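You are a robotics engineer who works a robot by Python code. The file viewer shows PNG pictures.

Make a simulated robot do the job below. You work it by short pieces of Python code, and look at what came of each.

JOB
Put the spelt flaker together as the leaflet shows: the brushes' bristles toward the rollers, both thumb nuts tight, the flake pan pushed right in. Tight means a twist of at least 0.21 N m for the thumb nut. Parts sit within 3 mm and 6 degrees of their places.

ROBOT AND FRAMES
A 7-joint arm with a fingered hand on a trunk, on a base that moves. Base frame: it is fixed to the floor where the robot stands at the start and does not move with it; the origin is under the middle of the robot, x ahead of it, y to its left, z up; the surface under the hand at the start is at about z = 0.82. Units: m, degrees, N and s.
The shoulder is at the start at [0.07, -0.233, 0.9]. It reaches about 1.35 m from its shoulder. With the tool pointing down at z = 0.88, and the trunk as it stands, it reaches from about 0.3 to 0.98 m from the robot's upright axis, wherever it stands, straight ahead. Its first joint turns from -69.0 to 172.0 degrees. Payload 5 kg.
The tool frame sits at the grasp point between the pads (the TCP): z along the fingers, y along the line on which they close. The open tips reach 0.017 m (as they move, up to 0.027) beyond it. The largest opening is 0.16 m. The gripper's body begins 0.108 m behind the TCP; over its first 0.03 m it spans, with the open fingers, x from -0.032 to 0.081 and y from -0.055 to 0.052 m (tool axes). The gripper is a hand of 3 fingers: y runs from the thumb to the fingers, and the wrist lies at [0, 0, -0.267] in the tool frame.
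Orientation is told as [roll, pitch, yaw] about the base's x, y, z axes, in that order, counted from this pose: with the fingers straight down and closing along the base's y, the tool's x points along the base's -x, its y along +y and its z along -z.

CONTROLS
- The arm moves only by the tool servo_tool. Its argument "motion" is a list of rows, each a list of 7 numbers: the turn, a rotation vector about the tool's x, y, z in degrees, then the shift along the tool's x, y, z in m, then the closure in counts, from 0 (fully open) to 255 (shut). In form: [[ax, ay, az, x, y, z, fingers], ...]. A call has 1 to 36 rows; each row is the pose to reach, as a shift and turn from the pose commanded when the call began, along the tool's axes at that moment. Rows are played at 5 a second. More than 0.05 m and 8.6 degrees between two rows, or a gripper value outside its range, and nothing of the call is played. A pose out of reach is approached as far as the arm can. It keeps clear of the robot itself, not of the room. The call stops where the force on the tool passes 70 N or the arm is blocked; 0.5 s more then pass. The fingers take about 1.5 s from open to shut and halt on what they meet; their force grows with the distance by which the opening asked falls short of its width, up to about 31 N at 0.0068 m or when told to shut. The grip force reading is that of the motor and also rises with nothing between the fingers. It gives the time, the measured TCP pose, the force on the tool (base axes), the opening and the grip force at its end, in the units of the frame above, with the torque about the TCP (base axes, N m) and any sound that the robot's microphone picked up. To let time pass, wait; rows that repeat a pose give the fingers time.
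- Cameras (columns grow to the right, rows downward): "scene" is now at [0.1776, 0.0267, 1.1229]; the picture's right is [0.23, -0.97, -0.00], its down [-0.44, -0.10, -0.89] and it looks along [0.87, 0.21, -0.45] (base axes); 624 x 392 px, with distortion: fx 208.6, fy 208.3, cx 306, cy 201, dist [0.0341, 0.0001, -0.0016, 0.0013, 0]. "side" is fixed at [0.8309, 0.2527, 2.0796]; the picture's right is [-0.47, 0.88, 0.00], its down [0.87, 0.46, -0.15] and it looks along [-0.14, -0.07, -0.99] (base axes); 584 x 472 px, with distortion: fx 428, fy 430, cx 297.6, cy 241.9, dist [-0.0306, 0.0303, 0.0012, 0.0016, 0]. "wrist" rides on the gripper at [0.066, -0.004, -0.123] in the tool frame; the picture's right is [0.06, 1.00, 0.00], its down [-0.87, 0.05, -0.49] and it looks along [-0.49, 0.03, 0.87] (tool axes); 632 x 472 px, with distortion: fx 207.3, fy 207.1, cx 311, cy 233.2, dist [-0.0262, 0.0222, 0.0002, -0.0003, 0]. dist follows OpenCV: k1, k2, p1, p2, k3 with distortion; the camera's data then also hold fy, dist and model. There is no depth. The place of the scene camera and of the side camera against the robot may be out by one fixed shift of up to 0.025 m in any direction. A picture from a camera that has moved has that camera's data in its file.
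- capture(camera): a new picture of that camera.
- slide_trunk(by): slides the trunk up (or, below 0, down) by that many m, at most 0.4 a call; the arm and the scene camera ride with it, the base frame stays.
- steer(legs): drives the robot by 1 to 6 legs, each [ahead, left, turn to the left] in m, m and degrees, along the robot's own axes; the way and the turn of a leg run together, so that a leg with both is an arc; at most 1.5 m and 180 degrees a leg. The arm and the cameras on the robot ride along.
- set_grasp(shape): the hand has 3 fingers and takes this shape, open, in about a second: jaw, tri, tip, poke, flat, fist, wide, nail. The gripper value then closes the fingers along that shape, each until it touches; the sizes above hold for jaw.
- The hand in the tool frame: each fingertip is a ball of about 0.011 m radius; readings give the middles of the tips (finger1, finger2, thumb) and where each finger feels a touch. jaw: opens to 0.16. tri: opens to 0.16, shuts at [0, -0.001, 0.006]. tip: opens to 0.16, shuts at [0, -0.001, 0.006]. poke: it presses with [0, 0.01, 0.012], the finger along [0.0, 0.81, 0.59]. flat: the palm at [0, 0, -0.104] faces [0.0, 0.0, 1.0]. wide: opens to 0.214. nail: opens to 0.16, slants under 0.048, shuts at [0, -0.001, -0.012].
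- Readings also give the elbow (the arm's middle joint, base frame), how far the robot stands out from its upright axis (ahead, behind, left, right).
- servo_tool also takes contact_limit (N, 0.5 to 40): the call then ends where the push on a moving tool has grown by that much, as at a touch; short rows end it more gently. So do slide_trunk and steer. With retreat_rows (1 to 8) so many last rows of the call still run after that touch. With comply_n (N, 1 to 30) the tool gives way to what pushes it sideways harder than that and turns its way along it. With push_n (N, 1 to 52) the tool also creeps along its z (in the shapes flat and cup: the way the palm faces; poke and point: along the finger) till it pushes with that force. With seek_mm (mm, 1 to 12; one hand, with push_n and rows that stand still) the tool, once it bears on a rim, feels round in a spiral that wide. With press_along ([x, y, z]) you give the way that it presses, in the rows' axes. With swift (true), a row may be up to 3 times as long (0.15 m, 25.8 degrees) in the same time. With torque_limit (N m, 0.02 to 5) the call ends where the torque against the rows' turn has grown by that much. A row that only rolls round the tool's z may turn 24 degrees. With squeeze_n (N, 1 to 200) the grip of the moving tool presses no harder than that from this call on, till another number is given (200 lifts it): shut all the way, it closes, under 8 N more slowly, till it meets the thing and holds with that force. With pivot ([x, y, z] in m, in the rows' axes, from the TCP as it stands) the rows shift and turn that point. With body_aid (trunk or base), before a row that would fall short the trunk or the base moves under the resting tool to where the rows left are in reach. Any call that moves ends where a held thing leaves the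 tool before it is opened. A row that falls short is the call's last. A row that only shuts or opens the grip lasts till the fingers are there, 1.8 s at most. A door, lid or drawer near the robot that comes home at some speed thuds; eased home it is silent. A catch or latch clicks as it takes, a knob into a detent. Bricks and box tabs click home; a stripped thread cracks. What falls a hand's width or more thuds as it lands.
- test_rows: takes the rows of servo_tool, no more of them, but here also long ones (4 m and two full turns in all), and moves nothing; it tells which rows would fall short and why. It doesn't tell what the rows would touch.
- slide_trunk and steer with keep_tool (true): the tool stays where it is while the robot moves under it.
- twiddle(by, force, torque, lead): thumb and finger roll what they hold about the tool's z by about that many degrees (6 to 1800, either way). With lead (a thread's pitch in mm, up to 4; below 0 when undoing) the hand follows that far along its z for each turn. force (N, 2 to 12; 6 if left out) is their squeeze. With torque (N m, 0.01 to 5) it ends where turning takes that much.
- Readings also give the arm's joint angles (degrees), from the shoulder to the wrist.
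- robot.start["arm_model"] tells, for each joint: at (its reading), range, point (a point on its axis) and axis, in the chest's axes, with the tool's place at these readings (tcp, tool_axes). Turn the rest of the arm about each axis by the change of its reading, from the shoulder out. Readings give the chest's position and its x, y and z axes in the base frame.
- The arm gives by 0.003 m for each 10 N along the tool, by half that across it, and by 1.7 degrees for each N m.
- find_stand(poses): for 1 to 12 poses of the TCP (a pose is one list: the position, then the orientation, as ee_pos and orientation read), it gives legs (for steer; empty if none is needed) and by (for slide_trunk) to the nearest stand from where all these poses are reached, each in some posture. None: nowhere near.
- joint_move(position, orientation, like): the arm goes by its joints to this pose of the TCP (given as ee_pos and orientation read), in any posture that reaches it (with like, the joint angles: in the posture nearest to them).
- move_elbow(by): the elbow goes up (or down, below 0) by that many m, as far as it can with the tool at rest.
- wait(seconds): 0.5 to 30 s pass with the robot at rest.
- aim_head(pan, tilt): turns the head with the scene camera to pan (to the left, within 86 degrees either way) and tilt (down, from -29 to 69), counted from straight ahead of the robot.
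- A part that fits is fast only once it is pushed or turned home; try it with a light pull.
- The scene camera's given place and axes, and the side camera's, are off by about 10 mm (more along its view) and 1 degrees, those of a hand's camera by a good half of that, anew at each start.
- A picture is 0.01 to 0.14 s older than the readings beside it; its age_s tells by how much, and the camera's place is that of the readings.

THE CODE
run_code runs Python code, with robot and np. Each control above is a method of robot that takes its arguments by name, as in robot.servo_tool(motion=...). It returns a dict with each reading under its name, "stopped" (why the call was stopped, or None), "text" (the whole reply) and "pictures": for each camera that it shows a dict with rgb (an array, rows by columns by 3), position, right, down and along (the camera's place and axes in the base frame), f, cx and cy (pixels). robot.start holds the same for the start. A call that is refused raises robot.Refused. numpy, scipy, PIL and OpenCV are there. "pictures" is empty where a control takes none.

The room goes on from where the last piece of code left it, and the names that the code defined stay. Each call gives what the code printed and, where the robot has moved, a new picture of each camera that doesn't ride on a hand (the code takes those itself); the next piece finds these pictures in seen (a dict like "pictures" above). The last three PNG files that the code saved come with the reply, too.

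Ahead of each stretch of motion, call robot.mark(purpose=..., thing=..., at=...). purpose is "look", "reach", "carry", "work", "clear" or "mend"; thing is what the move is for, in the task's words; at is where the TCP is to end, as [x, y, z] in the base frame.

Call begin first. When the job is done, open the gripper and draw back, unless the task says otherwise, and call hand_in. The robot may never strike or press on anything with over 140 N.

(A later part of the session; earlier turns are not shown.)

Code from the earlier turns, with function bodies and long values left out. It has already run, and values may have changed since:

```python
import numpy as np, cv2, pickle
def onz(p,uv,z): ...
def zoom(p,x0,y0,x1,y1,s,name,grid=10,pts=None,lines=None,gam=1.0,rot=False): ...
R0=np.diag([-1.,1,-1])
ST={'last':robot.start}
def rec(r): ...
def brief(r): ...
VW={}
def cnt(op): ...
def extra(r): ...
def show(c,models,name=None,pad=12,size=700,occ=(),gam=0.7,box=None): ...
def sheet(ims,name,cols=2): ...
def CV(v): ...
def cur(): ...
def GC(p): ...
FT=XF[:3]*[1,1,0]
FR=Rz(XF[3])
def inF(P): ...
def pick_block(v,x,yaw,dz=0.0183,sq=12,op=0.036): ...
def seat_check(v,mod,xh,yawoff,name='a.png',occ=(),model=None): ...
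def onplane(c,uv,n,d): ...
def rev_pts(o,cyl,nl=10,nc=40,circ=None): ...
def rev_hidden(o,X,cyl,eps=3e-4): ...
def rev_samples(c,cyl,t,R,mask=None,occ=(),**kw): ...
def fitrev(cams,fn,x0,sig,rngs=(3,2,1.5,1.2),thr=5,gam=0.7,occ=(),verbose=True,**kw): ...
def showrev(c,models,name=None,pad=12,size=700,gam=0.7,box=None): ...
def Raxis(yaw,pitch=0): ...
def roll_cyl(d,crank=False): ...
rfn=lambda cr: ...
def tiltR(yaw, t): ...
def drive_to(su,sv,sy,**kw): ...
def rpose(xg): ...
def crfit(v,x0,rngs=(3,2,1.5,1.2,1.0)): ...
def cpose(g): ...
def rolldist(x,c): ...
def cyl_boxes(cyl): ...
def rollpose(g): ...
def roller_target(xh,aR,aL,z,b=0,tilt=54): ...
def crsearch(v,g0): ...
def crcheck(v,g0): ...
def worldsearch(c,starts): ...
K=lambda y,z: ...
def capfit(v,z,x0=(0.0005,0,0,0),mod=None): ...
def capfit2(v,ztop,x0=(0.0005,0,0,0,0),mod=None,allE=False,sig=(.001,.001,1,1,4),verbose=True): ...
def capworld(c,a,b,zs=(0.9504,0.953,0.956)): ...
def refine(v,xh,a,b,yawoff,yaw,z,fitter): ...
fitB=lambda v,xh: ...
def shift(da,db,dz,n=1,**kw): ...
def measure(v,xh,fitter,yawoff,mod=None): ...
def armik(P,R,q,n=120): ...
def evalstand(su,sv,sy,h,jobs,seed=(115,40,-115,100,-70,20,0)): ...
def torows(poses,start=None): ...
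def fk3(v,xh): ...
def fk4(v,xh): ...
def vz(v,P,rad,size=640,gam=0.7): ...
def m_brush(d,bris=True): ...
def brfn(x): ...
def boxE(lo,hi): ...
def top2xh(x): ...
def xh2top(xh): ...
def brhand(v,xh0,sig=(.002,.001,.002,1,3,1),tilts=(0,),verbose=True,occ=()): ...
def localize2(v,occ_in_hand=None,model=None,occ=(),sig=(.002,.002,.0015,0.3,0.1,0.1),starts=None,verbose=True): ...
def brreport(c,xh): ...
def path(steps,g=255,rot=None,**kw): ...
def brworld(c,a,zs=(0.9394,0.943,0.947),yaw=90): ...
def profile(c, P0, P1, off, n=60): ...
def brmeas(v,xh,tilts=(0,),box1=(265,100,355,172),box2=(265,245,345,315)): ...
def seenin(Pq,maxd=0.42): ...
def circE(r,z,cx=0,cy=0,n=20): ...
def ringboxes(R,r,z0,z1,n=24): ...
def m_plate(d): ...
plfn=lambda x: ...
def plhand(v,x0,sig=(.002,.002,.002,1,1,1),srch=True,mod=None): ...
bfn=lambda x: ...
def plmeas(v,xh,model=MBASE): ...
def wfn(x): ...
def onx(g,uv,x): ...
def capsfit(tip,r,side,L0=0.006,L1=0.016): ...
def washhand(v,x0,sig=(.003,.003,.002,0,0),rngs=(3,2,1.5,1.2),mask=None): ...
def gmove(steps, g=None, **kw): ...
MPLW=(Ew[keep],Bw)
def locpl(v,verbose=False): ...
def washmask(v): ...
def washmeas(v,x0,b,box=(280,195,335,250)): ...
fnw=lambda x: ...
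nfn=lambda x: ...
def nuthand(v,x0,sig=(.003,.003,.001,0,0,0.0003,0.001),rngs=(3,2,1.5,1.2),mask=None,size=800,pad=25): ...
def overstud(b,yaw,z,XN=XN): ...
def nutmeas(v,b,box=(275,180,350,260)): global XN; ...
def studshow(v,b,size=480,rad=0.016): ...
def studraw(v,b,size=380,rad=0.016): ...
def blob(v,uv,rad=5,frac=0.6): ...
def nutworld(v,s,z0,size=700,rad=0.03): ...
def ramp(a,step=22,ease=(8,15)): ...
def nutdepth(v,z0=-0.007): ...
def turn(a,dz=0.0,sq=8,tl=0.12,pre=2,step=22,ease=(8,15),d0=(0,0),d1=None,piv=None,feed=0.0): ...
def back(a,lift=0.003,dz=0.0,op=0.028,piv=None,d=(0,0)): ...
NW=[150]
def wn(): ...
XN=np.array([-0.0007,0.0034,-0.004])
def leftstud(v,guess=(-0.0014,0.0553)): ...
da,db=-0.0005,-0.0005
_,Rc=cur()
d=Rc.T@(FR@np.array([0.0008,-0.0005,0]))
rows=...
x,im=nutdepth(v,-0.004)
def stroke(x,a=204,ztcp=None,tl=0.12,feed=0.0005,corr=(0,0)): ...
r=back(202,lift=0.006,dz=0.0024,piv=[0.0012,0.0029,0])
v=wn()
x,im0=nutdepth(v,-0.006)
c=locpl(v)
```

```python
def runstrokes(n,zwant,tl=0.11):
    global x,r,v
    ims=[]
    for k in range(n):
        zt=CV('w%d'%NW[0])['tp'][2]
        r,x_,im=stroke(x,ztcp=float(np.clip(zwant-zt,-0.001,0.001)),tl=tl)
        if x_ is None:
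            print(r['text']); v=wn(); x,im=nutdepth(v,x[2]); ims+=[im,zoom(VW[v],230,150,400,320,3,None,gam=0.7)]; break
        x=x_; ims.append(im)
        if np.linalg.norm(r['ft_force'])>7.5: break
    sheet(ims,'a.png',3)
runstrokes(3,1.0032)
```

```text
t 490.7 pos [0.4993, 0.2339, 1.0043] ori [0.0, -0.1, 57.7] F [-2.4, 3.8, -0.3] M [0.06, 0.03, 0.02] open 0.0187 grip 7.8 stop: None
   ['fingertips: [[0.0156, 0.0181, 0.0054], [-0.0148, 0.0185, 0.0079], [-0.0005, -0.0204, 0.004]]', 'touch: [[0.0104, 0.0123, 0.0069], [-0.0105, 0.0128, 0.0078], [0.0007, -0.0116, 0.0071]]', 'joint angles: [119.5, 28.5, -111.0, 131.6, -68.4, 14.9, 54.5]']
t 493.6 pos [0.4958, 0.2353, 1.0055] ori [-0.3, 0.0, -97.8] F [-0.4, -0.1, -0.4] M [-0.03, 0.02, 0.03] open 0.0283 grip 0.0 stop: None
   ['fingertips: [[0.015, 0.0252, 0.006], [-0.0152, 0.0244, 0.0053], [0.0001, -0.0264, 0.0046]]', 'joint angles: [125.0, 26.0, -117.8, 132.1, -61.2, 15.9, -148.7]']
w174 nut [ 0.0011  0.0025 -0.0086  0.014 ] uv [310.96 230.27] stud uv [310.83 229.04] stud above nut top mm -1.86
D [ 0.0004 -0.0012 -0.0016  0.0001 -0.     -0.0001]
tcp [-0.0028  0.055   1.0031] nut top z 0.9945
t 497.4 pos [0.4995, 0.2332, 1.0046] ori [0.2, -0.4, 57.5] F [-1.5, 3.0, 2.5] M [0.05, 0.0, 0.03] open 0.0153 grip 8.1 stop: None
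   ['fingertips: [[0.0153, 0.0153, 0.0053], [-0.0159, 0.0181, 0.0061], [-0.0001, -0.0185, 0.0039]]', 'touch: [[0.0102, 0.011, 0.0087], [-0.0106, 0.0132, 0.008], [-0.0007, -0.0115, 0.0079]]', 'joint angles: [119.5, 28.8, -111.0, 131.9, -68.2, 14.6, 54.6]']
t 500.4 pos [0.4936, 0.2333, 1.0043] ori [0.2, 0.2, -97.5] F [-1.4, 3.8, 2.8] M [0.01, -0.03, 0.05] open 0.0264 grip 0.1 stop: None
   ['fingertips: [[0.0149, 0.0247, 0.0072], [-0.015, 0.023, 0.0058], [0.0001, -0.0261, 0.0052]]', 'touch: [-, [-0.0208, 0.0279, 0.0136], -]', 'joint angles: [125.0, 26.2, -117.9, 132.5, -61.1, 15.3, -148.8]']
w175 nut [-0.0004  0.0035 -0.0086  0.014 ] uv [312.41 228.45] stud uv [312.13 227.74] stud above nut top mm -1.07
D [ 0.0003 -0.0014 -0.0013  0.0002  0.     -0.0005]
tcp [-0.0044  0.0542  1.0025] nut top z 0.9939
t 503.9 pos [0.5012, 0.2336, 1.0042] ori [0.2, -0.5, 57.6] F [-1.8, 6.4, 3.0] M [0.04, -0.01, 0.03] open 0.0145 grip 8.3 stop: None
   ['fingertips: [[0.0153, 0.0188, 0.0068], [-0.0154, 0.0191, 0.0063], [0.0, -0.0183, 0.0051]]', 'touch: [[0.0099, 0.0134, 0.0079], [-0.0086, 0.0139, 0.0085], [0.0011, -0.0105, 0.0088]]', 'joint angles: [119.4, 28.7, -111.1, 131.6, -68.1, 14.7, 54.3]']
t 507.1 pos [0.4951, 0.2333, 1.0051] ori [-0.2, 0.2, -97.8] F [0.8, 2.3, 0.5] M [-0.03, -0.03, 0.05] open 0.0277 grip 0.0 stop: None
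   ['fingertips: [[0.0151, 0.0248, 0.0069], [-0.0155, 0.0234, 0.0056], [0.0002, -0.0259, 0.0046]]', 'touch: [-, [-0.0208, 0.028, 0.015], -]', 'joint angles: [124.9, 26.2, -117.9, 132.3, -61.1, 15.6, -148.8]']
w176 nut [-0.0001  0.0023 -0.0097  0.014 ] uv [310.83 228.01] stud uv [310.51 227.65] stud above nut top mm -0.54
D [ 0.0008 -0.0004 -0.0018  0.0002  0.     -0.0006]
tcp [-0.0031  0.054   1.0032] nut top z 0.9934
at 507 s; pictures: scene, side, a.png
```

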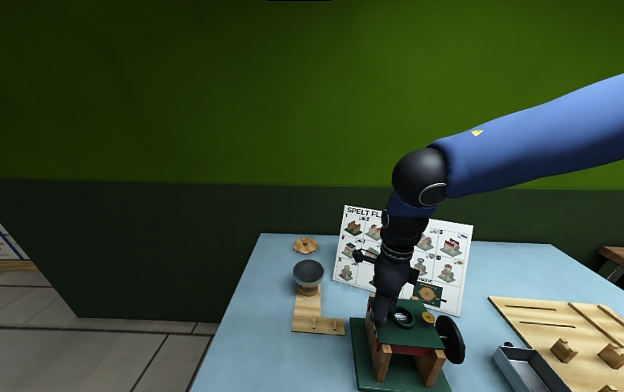

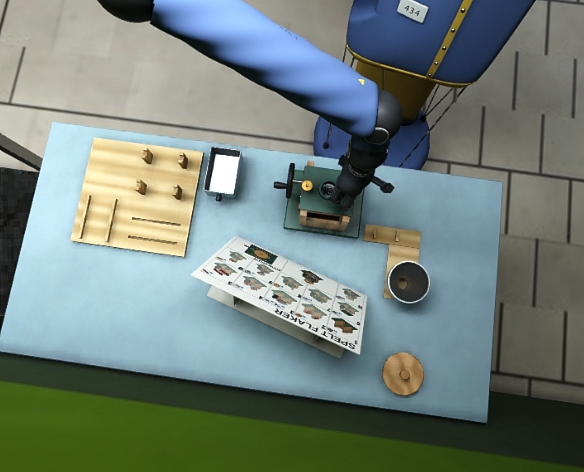

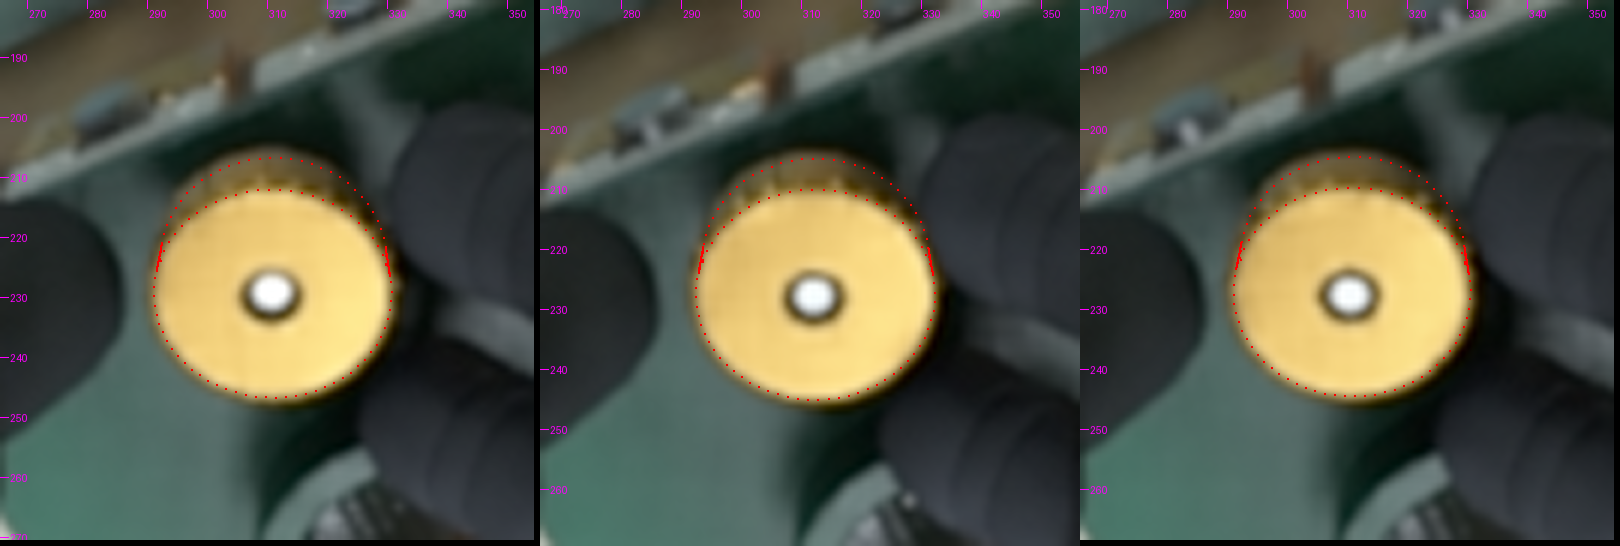

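```python
def stroke(x,a=204,ztcp=None,tl=0.12,feed=0.0005,corr=(-0.0005,0.0012),op=0.023):
    _,Rc=cur(); G=Rc@R0.T; off=np.array([x[0]-0.0005,x[1]-0.0024,0]); d=(G@off)[:2]*0.6
    piv=[float(-(x[0]-0.0005-0.6*off[0])*0.7),float(x[1]-0.6*off[1]),0.0]
    r=turn(a,d0=d,d1=d+np.array(corr),piv=piv,tl=tl,dz=ztcp or 0.0,feed=feed)
    if r['stopped'] is not None: return r,None,None
    r2=back(a,piv=piv,dz=0.0003,lift=0.004,d=-np.array(corr)*0.7,op=op); v=wn(); x,im=nutdepth(v,x[2]-0.0005); c=locpl(v); print('tcp',inF(c['tp']),'nut top z %.4f'%(c['tp'][2]+x[2])); return r,x,im
runstrokes(3,1.0032)
```

```text
t 510.6 pos [0.4996, 0.2329, 1.0044] ori [-0.1, -0.2, 57.7] F [-1.3, -1.5, 1.2] M [-0.03, -0.02, 0.03] open 0.0172 grip 8.4 stop: None
   ['fingertips: [[0.015, 0.0187, 0.0056], [-0.0153, 0.0178, 0.0063], [-0.0002, -0.0204, 0.0042]]', 'touch: [[0.0088, 0.0126, 0.0087], [-0.0105, 0.012, 0.0079], [-0.0011, -0.0107, 0.0079]]', 'joint angles: [119.3, 28.3, -111.0, 131.6, -68.3, 14.5, 54.6]']
t 513.6 pos [0.4947, 0.2345, 1.0038] ori [-0.1, 0.3, -98.0] F [0.3, 1.1, -0.3] M [0.02, -0.06, 0.04] open 0.0229 grip 0.1 stop: None
   ['fingertips: [[0.0144, 0.0219, 0.0077], [-0.0151, 0.0221, 0.0057], [-0.0002, -0.0243, 0.0051]]', 'touch: [-, [-0.0212, 0.0275, 0.014], -]', 'joint angles: [124.8, 26.2, -117.7, 132.3, -61.3, 15.6, -148.5]']
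w177 nut [-0.0004  0.0029 -0.0088  0.014 ] uv [311.6  228.22] stud uv [311.32 228.15] stud above nut top mm -0.12
D [ 0.0004 -0.0014 -0.0007  0.0001 -0.      0.0006]
tcp [-0.0037  0.0545  1.0027] nut top z 0.9938
t 517.2 pos [0.4996, 0.2354, 1.0048] ori [-0.1, -0.1, 57.8] F [1.0, -2.2, 3.3] M [-0.02, 0.0, 0.06] open 0.0177 grip 5.0 stop: None
   ['fingertips: [[0.0151, 0.0182, 0.0062], [-0.0142, 0.0177, 0.0058], [0.0001, -0.0196, 0.0042]]', 'touch: [[0.0106, 0.0123, 0.0085], [-0.0096, 0.0122, 0.0091], [0.0014, -0.0124, 0.0091]]', 'joint angles: [119.3, 28.2, -110.9, 131.5, -68.6, 14.7, 54.6]']
t 520.2 pos [0.4954, 0.2352, 1.0043] ori [0.0, 0.3, -97.7] F [0.5, -0.1, -0.2] M [0.0, 0.0, 0.01] open 0.0227 grip 0.0 stop: None
   ['fingertips: [[0.0148, 0.0225, 0.0069], [-0.0151, 0.0222, 0.006], [-0.0001, -0.0237, 0.0056]]', 'joint angles: [124.7, 26.1, -117.6, 132.2, -61.2, 15.4, -148.7]']
w178 nut [ 0.0015  0.0029 -0.0096  0.014 ] uv [311.4  230.09] stud uv [311.13 230.27] stud above nut top mm 0.28
D [-0.0003 -0.0009 -0.0019  0.0002  0.      0.0002]
tcp [-0.0029  0.0558  1.0024] nut top z 0.9928
t 523.5 pos [0.5005, 0.2336, 1.0051] ori [-0.1, -0.1, 57.6] F [-2.3, -2.2, 3.7] M [-0.04, 0.01, 0.0] open 0.0161 grip 5.3 stop: None
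   ['fingertips: [[0.0151, 0.017, 0.0063], [-0.0149, 0.0177, 0.0056], [-0.0003, -0.0186, 0.0053]]', 'touch: [[0.0089, 0.0116, 0.0107], [-0.0097, 0.0111, 0.0098], [-0.0009, -0.0113, 0.01]]', 'joint angles: [119.3, 28.4, -110.9, 131.6, -68.5, 14.7, 54.6]']
t 526.5 pos [0.4949, 0.236, 1.005] ori [0.2, 0.1, -97.8] F [-0.2, 1.3, -0.3] M [-0.06, 0.02, -0.01] open 0.0237 grip 0.0 stop: None
   ['fingertips: [[0.0153, 0.0224, 0.0054], [-0.0154, 0.0222, 0.0059], [0.0003, -0.0224, 0.0053]]', 'joint angles: [124.8, 25.8, -117.6, 132.2, -61.5, 15.6, -148.6]']
w179 nut [ 0.0013  0.0025 -0.012   0.014 ] uv [310.89 228.21] stud uv [310.8  228.96] stud above nut top mm 1.14
D [ 0.0005 -0.0023 -0.0012  0.0002  0.0001 -0.0008]
tcp [-0.0027  0.0555  1.0039] nut top z 0.9920
at 526 s; pictures: scene, side, a.png
```

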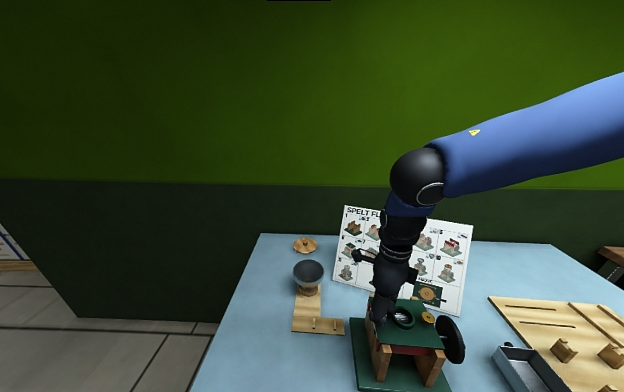

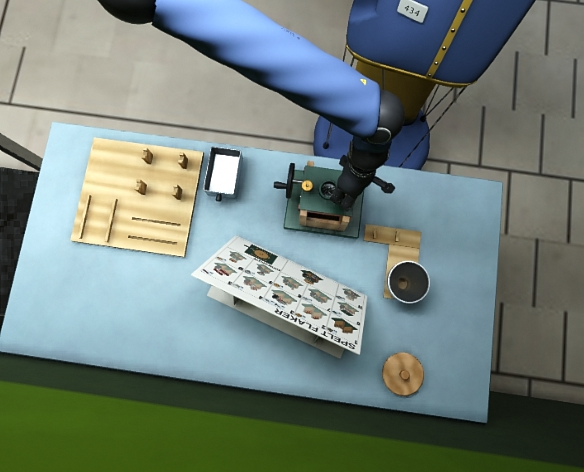

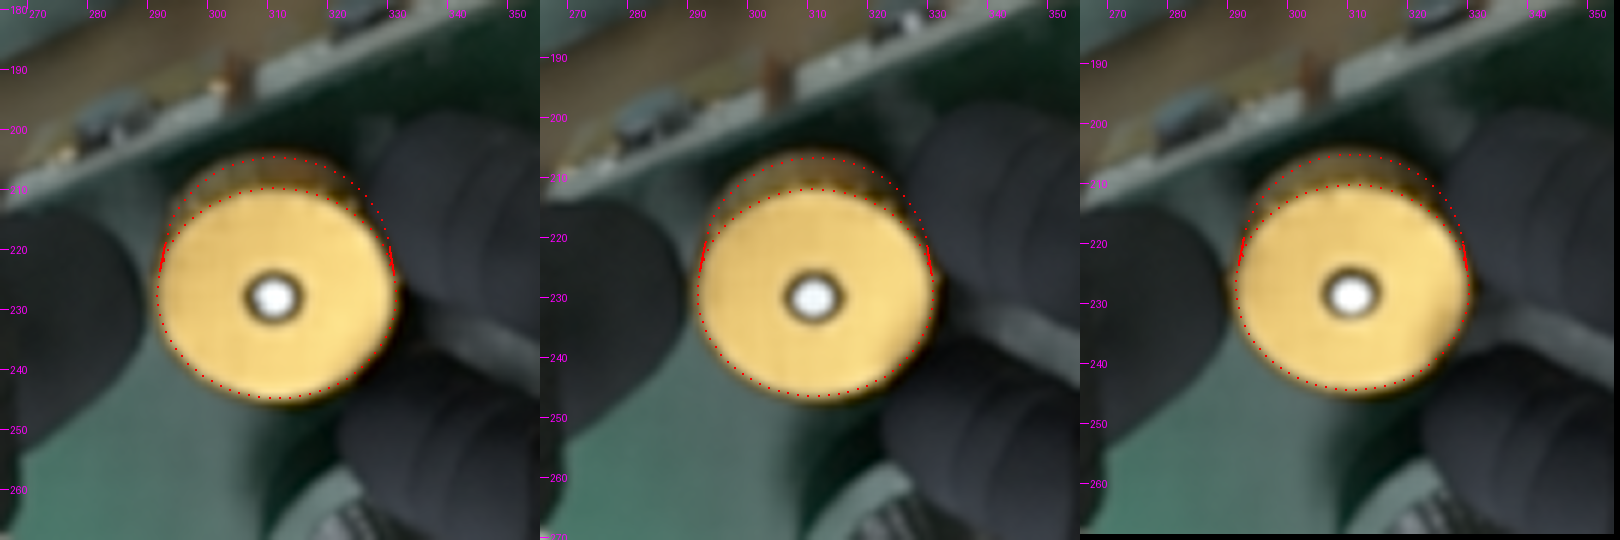

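```python
stroke.__defaults__=(204,None,0.12,0.0005,(-0.0006,0.0006),0.023)
runstrokes(5,1.0028,tl=0.105)
```

```text
t 529.7 pos [0.4993, 0.2346, 1.0056] ori [-0.2, -0.5, 57.7] F [3.0, 0.1, 4.1] M [-0.03, -0.03, -0.03] open 0.0172 grip 5.3 stop: None
   ['fingertips: [[0.0156, 0.0186, 0.0052], [-0.0152, 0.0168, 0.0061], [-0.0004, -0.0191, 0.0049]]', 'touch: [[0.0105, 0.0117, 0.0104], [-0.0084, 0.0122, 0.0094], [0.0014, -0.0114, 0.0098]]', 'joint angles: [119.4, 28.4, -111.0, 131.8, -68.3, 14.3, 54.9]']
t 532.8 pos [0.4936, 0.2348, 1.0039] ori [0.2, 0.4, -97.9] F [0.3, -0.9, -0.5] M [0.02, -0.01, 0.01] open 0.0218 grip 0.0 stop: None
   ['fingertips: [[0.0156, 0.0225, 0.0071], [-0.0151, 0.0213, 0.0062], [-0.0001, -0.0227, 0.0044]]', 'joint angles: [124.9, 26.2, -117.7, 132.4, -61.2, 15.3, -148.5]']
w180 nut [ 0.0005  0.0025 -0.0109  0.014 ] uv [311.05 227.92] stud uv [310.98 228.93] stud above nut top mm 1.54
D [ 0.0006 -0.0011 -0.0011  0.0002  0.     -0.0002]
tcp [-0.0033  0.0547  1.0022] nut top z 0.9913
t 536.5 pos [0.4995, 0.2338, 1.004] ori [0.1, -0.4, 57.6] F [-3.4, -1.4, 3.1] M [-0.02, 0.06, 0.05] open 0.011 grip 8.2 stop: None
   ['fingertips: [[0.015, 0.0153, 0.0058], [-0.0151, 0.0148, 0.006], [-0.0003, -0.0139, 0.0027]]', 'touch: [[0.0086, 0.0128, 0.0175], [-0.0095, 0.012, 0.0163], [0.0, -0.0118, 0.0099]]', 'joint angles: [119.0, 28.6, -110.8, 131.6, -68.4, 14.5, 54.6]']
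t 539.6 pos [0.4951, 0.2353, 1.0044] ori [0.0, 0.3, -97.7] F [-0.1, -0.3, -0.3] M [0.01, -0.02, -0.01] open 0.023 grip 0.0 stop: None
   ['fingertips: [[0.0159, 0.0222, 0.006], [-0.0151, 0.0224, 0.0063], [-0.0002, -0.0238, 0.0053]]', 'joint angles: [124.8, 26.1, -117.8, 132.2, -61.2, 15.6, -148.8]']
w181 nut [ 0.0007  0.0027 -0.0123  0.014 ] uv [311.24 227.22] stud uv [311.01 228.61] stud above nut top mm 2.11
D [ 0.0005 -0.0017 -0.0016  0.0002  0.0001 -0.0011]
tcp [-0.0032  0.0547  1.0028] nut top z 0.9904
t 543.3 pos [0.5004, 0.2352, 1.0052] ori [-0.2, -0.4, 58.0] F [2.2, -1.2, 6.3] M [-0.02, -0.03, 0.05] open 0.0147 grip 5.6 stop: None
   ['fingertips: [[0.0148, 0.0172, 0.0066], [-0.0147, 0.0159, 0.0047], [0.0002, -0.0166, 0.0039]]', 'touch: [[0.0115, 0.0122, 0.0107], [-0.01, 0.0103, 0.0128], [0.0008, -0.0111, 0.012]]', 'joint angles: [119.3, 28.3, -110.9, 131.6, -68.5, 14.5, 54.4]']
t 546.4 pos [0.495, 0.2346, 1.0052] ori [0.2, 0.2, -97.7] F [0.3, -0.2, 0.3] M [0.01, 0.03, 0.0] open 0.0222 grip 0.1 stop: None
   ['fingertips: [[0.0151, 0.0222, 0.0065], [-0.0156, 0.0217, 0.006], [-0.0001, -0.0238, 0.0047]]', 'joint angles: [124.8, 26.1, -117.6, 132.4, -61.4, 15.4, -148.6]']
w182 nut [ 0.0001  0.0029 -0.0127  0.014 ] uv [311.61 226.37] stud uv [311.44 228.11] stud above nut top mm 2.65
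D [ 0.0001 -0.0021 -0.0024  0.0002  0.0001 -0.0008]
tcp [-0.0035  0.0547  1.003 ] nut top z 0.9903
t 549.4 pos [0.5007, 0.2336, 1.0071] ori [0.1, 0.4, 112.0] F [0.2, -5.5, 3.1] M [-0.06, -0.01, 0.02] open 0.0123 grip 7.3 stop: stopped in row 12: the torque grew by the amount asked; the commanded pose is now the measured one
   ['fingertips: [[0.0144, 0.0121, 0.0049], [-0.0141, 0.0182, 0.0063], [-0.0002, -0.0152, 0.0035]]', 'touch: [[0.0101, 0.0088, 0.0176], [-0.0112, 0.0151, 0.0131], [-0.0023, -0.011, 0.0127]]', 'joint angles: [121.0, 27.6, -112.7, 131.3, -67.1, 15.5, 0.3]']
time_s: 549.4
ee_pos: [0.5007, 0.2336, 1.0071]
orientation: [0.1, 0.4, 112.0]
ft_force: [0.2, -5.5, 3.1]
moment: [-0.06, -0.01, 0.02]
opening: 0.0123
grip_force: 7.3
shape: tip
fingertips: [[0.0144, 0.0121, 0.0049], [-0.0141, 0.0182, 0.0063], [-0.0002, -0.0152, 0.0035]]
touch: [[0.0101, 0.0088, 0.0176], [-0.0112, 0.0151, 0.0131], [-0.0023, -0.011, 0.0127]]
joint angles: [121.0, 27.6, -112.7, 131.3, -67.1, 15.5, 0.3]
elbow: [0.5448, -0.161, 1.5164]
joints allow a turn about the tool's z of: [170.0, -170.0]
trunk travel left (down, up): [-0.658, 0.282]
robot x, y, heading: [-0.0536, 0.1956, 11.3]
stands out: [0.625, 0.28, 0.28, 0.556]
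chest position: [-0.0465, 0.1918, 1.2681]
chest axes: [[0.9817, 0.1904, -0.0038], [-0.1904, 0.9817, 0.0029], [0.0043, -0.0021, 1.0]]
head pan, tilt: [13.3, 26.7]
stopped in row 12: the torque grew by the amount asked; the commanded pose is now the measured one
w183 nut [ 0.0028  0.0029 -0.0123  0.014 ] uv [311.36 229.8 ] stud uv [313.49 227.02] stud above nut top mm -4.24
None origin 230 150 scale 3 (u=x0+X/s-.5)
at 549 s; pictures: scene, side, a.png
```

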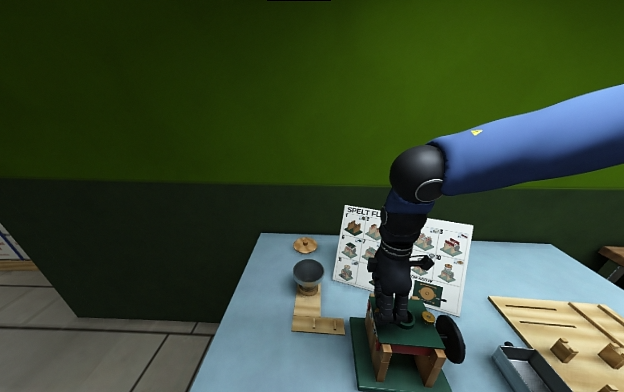

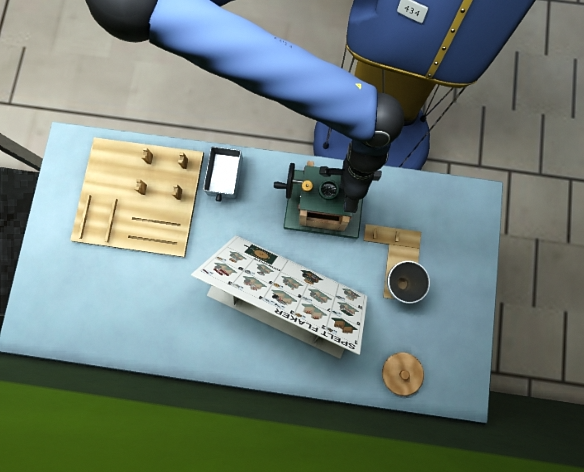

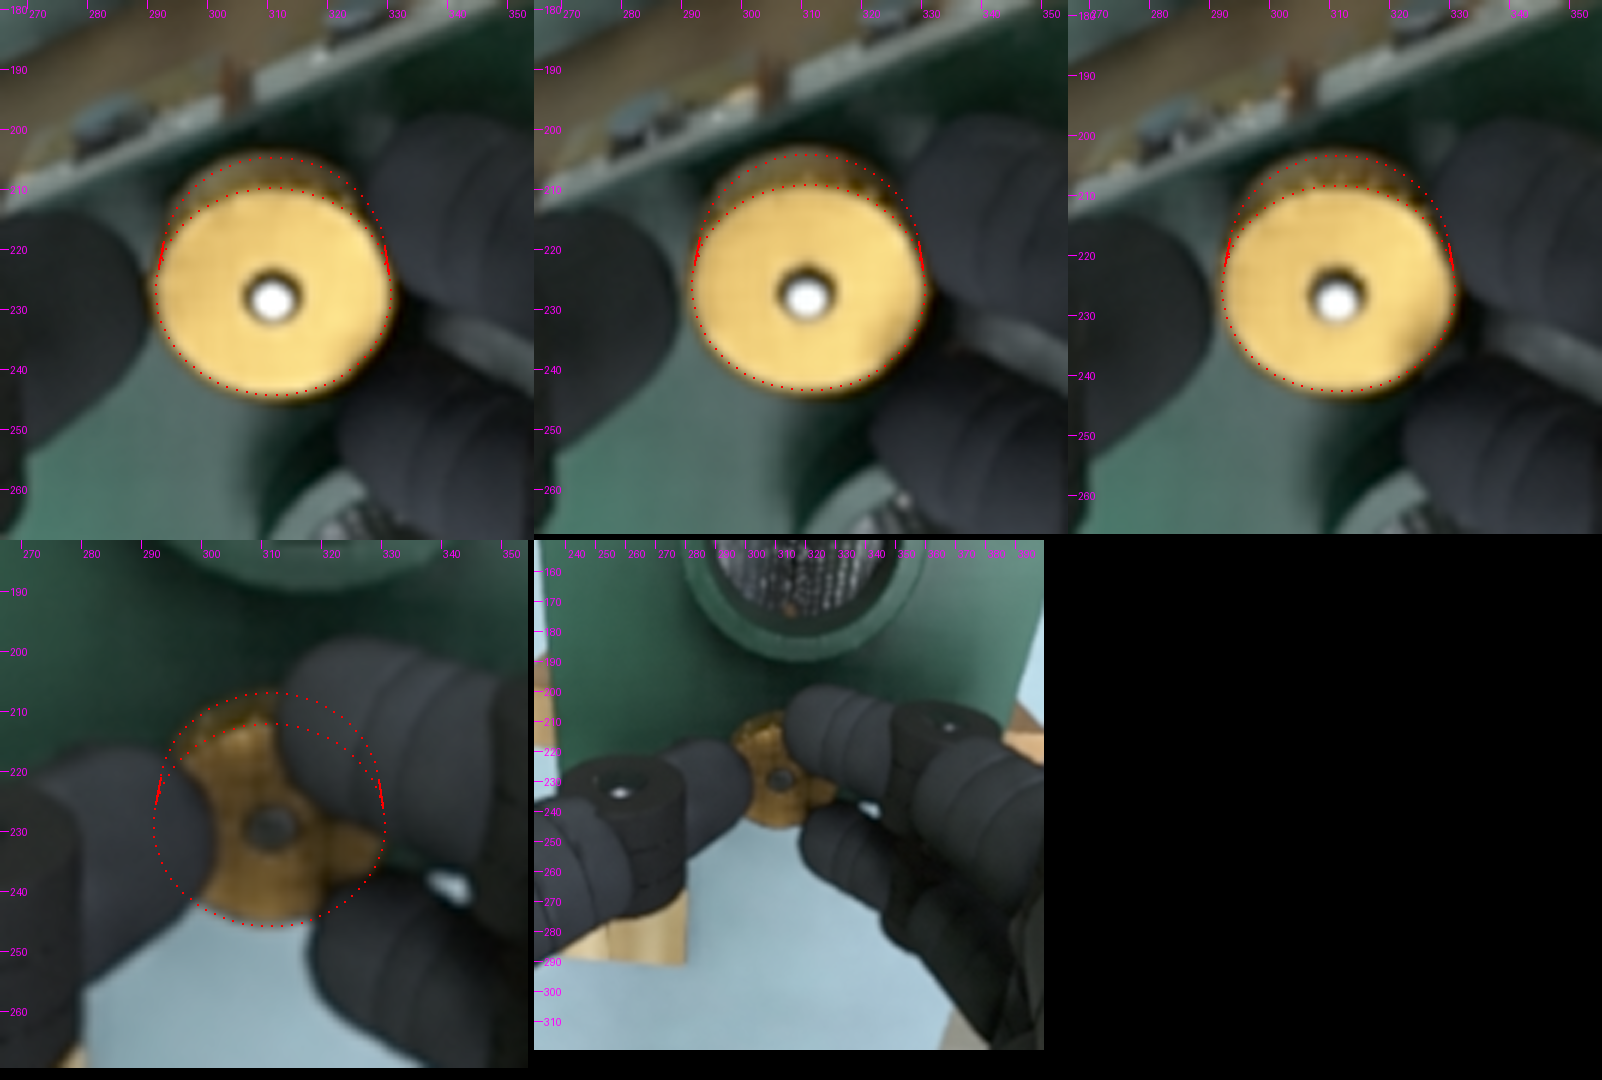

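```python
c=locpl(v); print('tcp',inF(c['tp']))
g=GC(VW[v]); xs=np.ravel(onz(g,(311.6,229.5),0.9908-c['tp'][2])); print('nut in hand',xs)
dx,dy=xs[0]+0.0005,xs[1]-0.0022; dz=0.9965-c['tp'][2]; print(dx,dy,dz)
g_=cnt(0.028)
rows=[[0,0,0,0,0,0,g_],[0,0,-6,-dx,dy,0,g_],[0,0,-12,-dx,dy,-dz*0.4,g_],[0,0,-14,-dx,dy,-dz*0.8,g_],[0,0,-14,-dx,dy,-dz,g_]]
r=rec(robot.servo_tool(motion=[[float(q) for q in w_] for w_ in rows],pivot=[0,0.0024,0])); ST['g']=g_; brief(r); extra(r)
v=wn(); x,im=nutdepth(v,-0.005); c=locpl(v); print('tcp',inF(c['tp'])); sheet([im,zoom(VW[v],230,150,400,320,4,None,gam=0.7)],'a.png',2)
```

```text
D [ 0.0016 -0.0018 -0.0014 -0.0006 -0.0002  0.0026]
tcp [0.0024 0.0514 1.0056]
nut in hand [ 0.0038  0.0031 -0.0148]
0.004349699806168936 0.0009011446130542688 -0.009072761022194675
t 552.3 pos [0.4993, 0.2385, 0.9966] ori [0.0, 0.2, 125.7] F [-0.5, -0.2, -0.2] M [0.01, 0.0, 0.02] open 0.0286 grip 0.0 stop: None
    fingertips: [[0.0145, 0.0258, 0.0058], [-0.0154, 0.0256, 0.0058], [0.0005, -0.0264, 0.0054]]
    joint angles: [120.1, 27.1, -112.9, 131.3, -66.7, 14.5, -12.9]
    joints allow a turn about the tool's z of: [180.0, -160.0]
w184 nut [-0.0008  0.0034 -0.0045  0.014 ] uv [312.32 230.89] stud uv [313.34 228.18] stud above nut top mm -4.12
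D [ 0.0013 -0.0016  0.0001 -0.0008 -0.0002  0.0041]
tcp [0.002  0.0563 0.9965]
None origin 230 150 scale 4 (u=x0+X/s-.5)
at 552 s; pictures: scene, side, a.png
```

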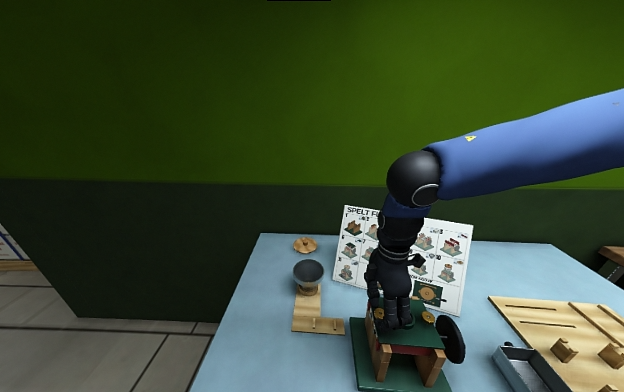

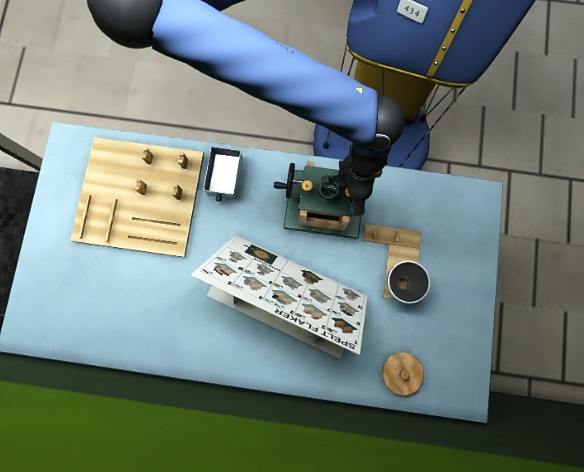

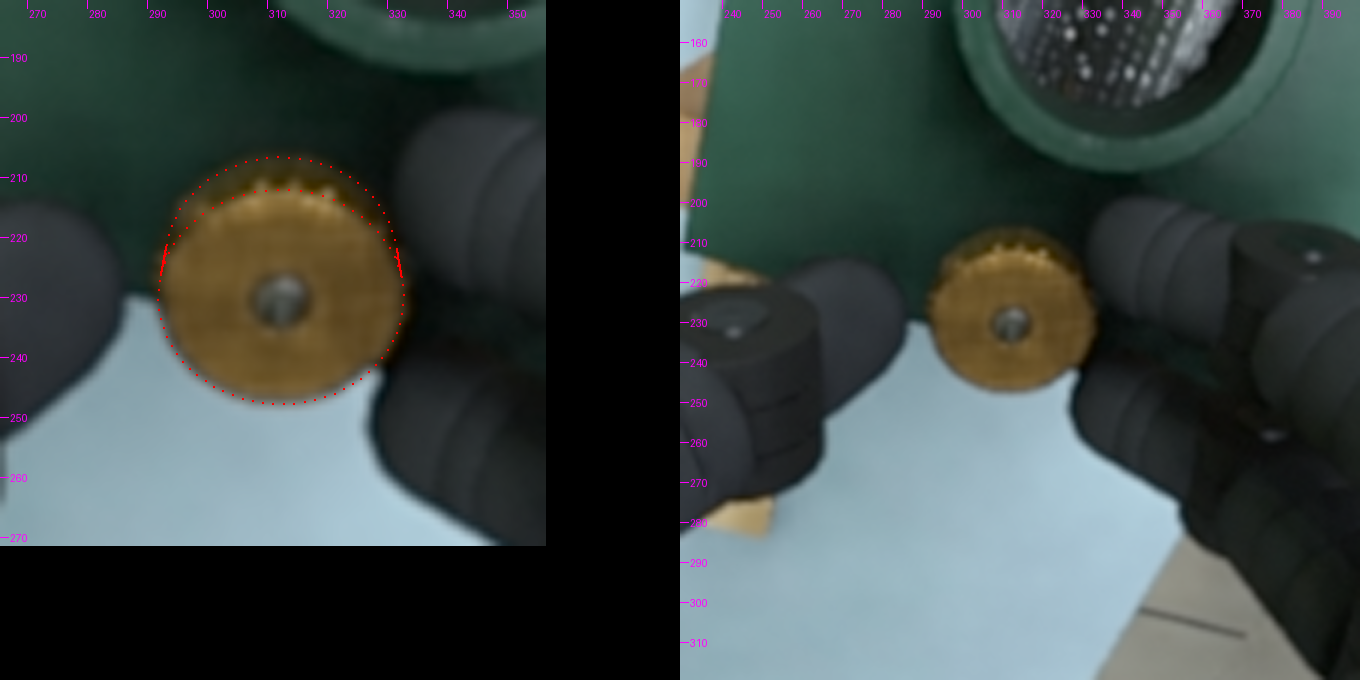

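```python
sh=[0.0002,0.0007,0.0006]
rows=[[0,0,0,*sh,255]]*4+[[0,0,2.8*k,*sh,255] for k in range(1,23)]
r=rec(robot.servo_tool(motion=[[float(q) for q in w_] for w_ in rows],pivot=[0,0.0026,0],squeeze_n=25,torque_limit=0.31)); ST['g']=255; print(r['text'])
v=wn(); zoom(VW[v],230,150,400,320,4,'a.png',gam=0.7)
```

```text
time_s: 557.6
ee_pos: [0.5007, 0.2378, 0.9969]
orientation: [-0.1, 0.1, 99.1]
ft_force: [2.9, 0.1, 1.0]
moment: [-0.04, 0.0, 0.2]
opening: 0.0173
grip_force: 25.1
shape: tip
fingertips: [[0.0151, 0.0191, 0.0059], [-0.0129, 0.0161, 0.0055], [0.0001, -0.0192, 0.0041]]
touch: [[0.0111, 0.0127, 0.006], [-0.009, 0.0117, 0.0055], [0.0014, -0.0102, 0.004]]
joint angles: [119.2, 27.5, -112.0, 131.4, -67.6, 13.9, 13.5]
elbow: [0.5495, -0.1598, 1.5073]
joints allow a turn about the tool's z of: [160.0, -180.0]
trunk travel left (down, up): [-0.658, 0.282]
robot x, y, heading: [-0.0535, 0.1956, 11.3]
stands out: [0.626, 0.28, 0.28, 0.555]
chest position: [-0.0463, 0.1912, 1.268]
chest axes: [[0.9817, 0.1902, -0.0043], [-0.1902, 0.9817, 0.0031], [0.0048, -0.0022, 1.0]]
head pan, tilt: [13.3, 26.7]
stopped in row 16: the torque grew by the amount asked; the commanded pose is now the measured one
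a.png origin 230 150 scale 4 (u=x0+X/s-.5)
at 558 s; pictures: scene, side, a.png
```

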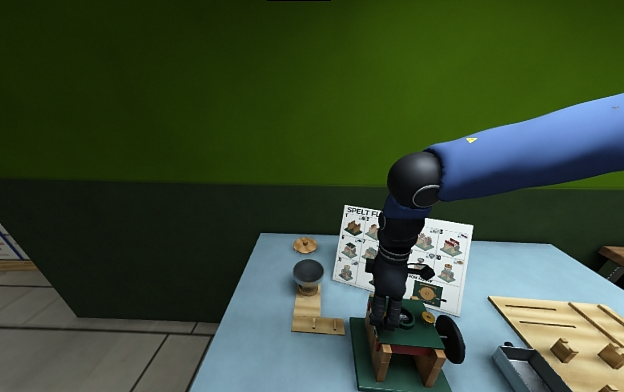

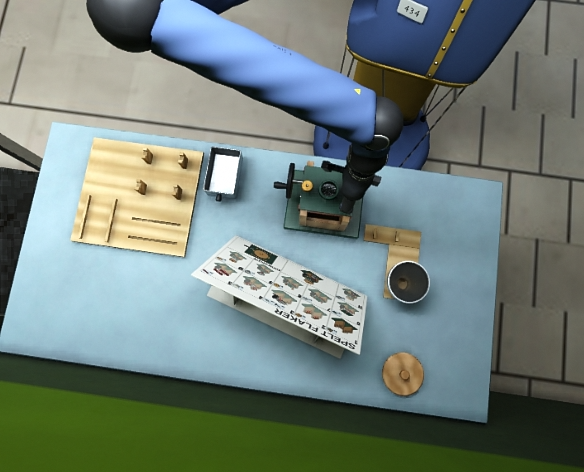

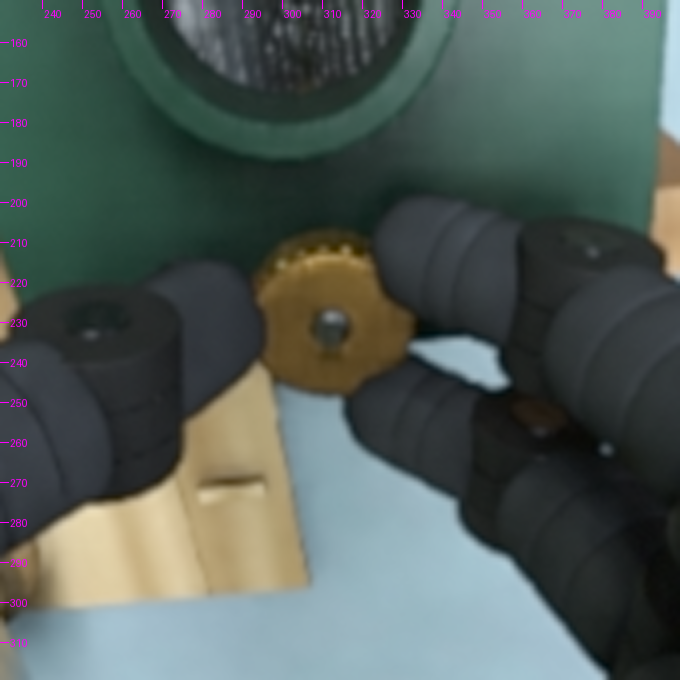

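```python
rows=[[0,0,a,0,0,0,255] for a in (1.9,3.8,5.6,5.6)]
r=rec(robot.servo_tool(motion=[[float(q) for q in w_] for w_ in rows],pivot=[0,0.0026,0],torque_limit=0.2)); print(r['text'])
v=wn(); zoom(VW[v],230,150,400,320,4,'a.png',gam=0.7)
```

```text
time_s: 558.9
ee_pos: [0.5011, 0.2373, 0.9966]
orientation: [-0.4, -0.1, 93.6]
ft_force: [2.0, 1.8, 3.0]
moment: [-0.01, 0.03, 0.33]
opening: 0.0173
grip_force: 23.9
shape: tip
fingertips: [[0.0151, 0.0191, 0.0059], [-0.0129, 0.0161, 0.0055], [0.0001, -0.0192, 0.0041]]
touch: [[0.0105, 0.0131, 0.006], [-0.0094, 0.0123, 0.0058], [0.0025, -0.0106, 0.0045]]
joint angles: [118.9, 27.7, -111.7, 131.4, -68.0, 13.6, 18.9]
elbow: [0.5534, -0.1594, 1.5038]
joints allow a turn about the tool's z of: [150.0, -190.0]
trunk travel left (down, up): [-0.658, 0.282]
robot x, y, heading: [-0.0535, 0.1956, 11.3]
stands out: [0.627, 0.28, 0.28, 0.557]
chest position: [-0.0466, 0.1914, 1.2681]
chest axes: [[0.9817, 0.1901, -0.0041], [-0.1901, 0.9818, 0.0029], [0.0046, -0.002, 1.0]]
head pan, tilt: [13.3, 26.7]
a.png origin 230 150 scale 4 (u=x0+X/s-.5)
at 559 s; pictures: scene, side, a.png
```

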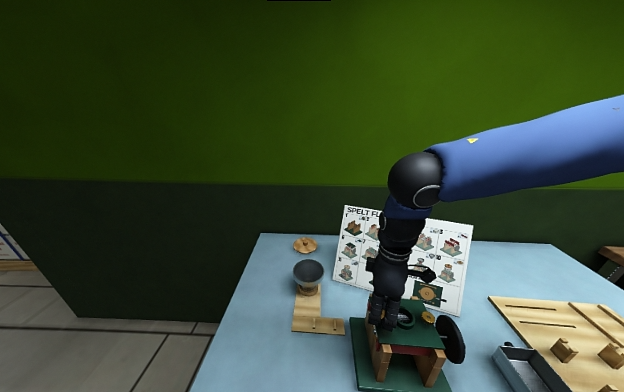

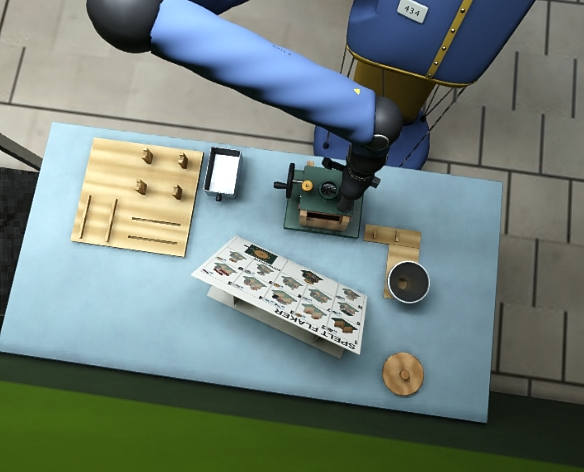

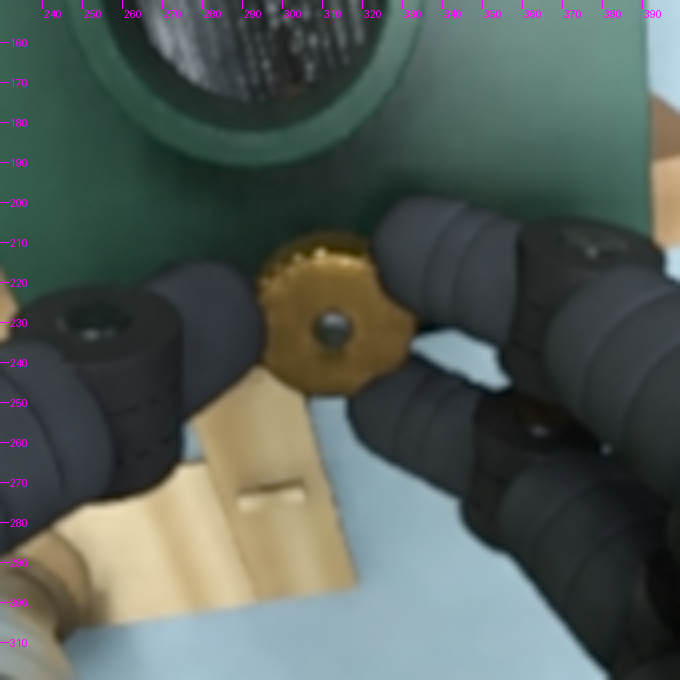

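```python
HP=np.array([0.62,0.485,0.87]); LP=np.array([0.85,0.595,0.83])
a=seenin(HP,0.40); print('--'); b=seenin(LP,0.5)
sheet([vz(v_,HP,0.085,size=620) for v_ in ['w69','w70','w99','w102','w184','w172']],'a.png',3)
```

```text
w17 [454. 354.] 0.285 [0.447 0.676 0.992]
w18 [473. 393.] 0.268 [0.451 0.673 0.959]
w53 [283. 395.] 0.343 [0.362 0.298 0.998]
w54 [284. 429.] 0.333 [0.362 0.297 0.964]
w55 [284. 430.] 0.333 [0.362 0.297 0.963]
w63 [118. 358.] 0.322 [0.328 0.546 0.991]
w64 [ 85. 398.] 0.315 [0.324 0.546 0.96 ]
w70 [357. 357.] 0.239 [0.624 0.696 0.983]
w71 [361. 380.] 0.226 [0.623 0.69  0.964]
w100 [395. 361.] 0.248 [0.463 0.329 0.982]
w101 [406. 396.] 0.24 [0.461 0.327 0.955]
w102 [296. 349.] 0.188 [0.467 0.434 0.966]
w103 [292. 373.] 0.176 [0.469 0.436 0.947]
w104 [292. 377.] 0.175 [0.469 0.436 0.944]
w105 [292. 378.] 0.176 [0.469 0.435 0.944]
w106 [294. 341.] 0.187 [0.469 0.436 0.97 ]
w110 [173. 294.] 0.398 [0.517 0.177 1.1  ]
w111 [172. 294.] 0.398 [0.517 0.177 1.1  ]
w112 [391. 355.] 0.255 [0.459 0.328 0.989]
w113 [403. 381.] 0.243 [0.462 0.327 0.965]
w114 [402. 381.] 0.242 [0.462 0.328 0.965]
w115 [401. 373.] 0.244 [0.463 0.327 0.971]
w116 [398. 367.] 0.248 [0.462 0.327 0.977]
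w117 [401. 367.] 0.238 [0.473 0.325 0.966]
w118 [402. 372.] 0.236 [0.471 0.329 0.966]
w119 [402. 372.] 0.235 [0.472 0.33  0.965]
w120 [400. 368.] 0.237 [0.471 0.329 0.968]
w121 [461. 196.] 0.271 [0.476 0.391 1.079]
w122 [594. 265.] 0.198 [0.476 0.391 0.966]
w171 [123. 230.] 0.396 [0.548 0.189 1.122]
w184 [142. 259.] 0.399 [0.541 0.181 1.116]
--
w100 [363. 419.] 0.494 [0.463 0.329 0.982]
w101 [367. 441.] 0.489 [0.461 0.327 0.955]
w102 [310. 419.] 0.437 [0.467 0.434 0.966]
w103 [309. 435.] 0.429 [0.469 0.436 0.947]
w104 [309. 437.] 0.429 [0.469 0.436 0.944]
w105 [309. 438.] 0.429 [0.469 0.435 0.944]
w106 [309. 414.] 0.436 [0.469 0.436 0.97 ]
w112 [361. 414.] 0.5 [0.459 0.328 0.989]
w113 [366. 432.] 0.49 [0.462 0.327 0.965]
w114 [365. 431.] 0.49 [0.462 0.328 0.965]
w115 [365. 427.] 0.491 [0.463 0.327 0.971]
w116 [364. 422.] 0.494 [0.462 0.327 0.977]
w117 [363. 423.] 0.483 [0.473 0.325 0.966]
w118 [364. 427.] 0.482 [0.471 0.329 0.966]
w119 [364. 427.] 0.482 [0.472 0.33  0.965]
w120 [363. 424.] 0.483 [0.471 0.329 0.968]
w121 [556. 274.] 0.493 [0.476 0.391 1.079]
at 559 s; pictures: a.png
```

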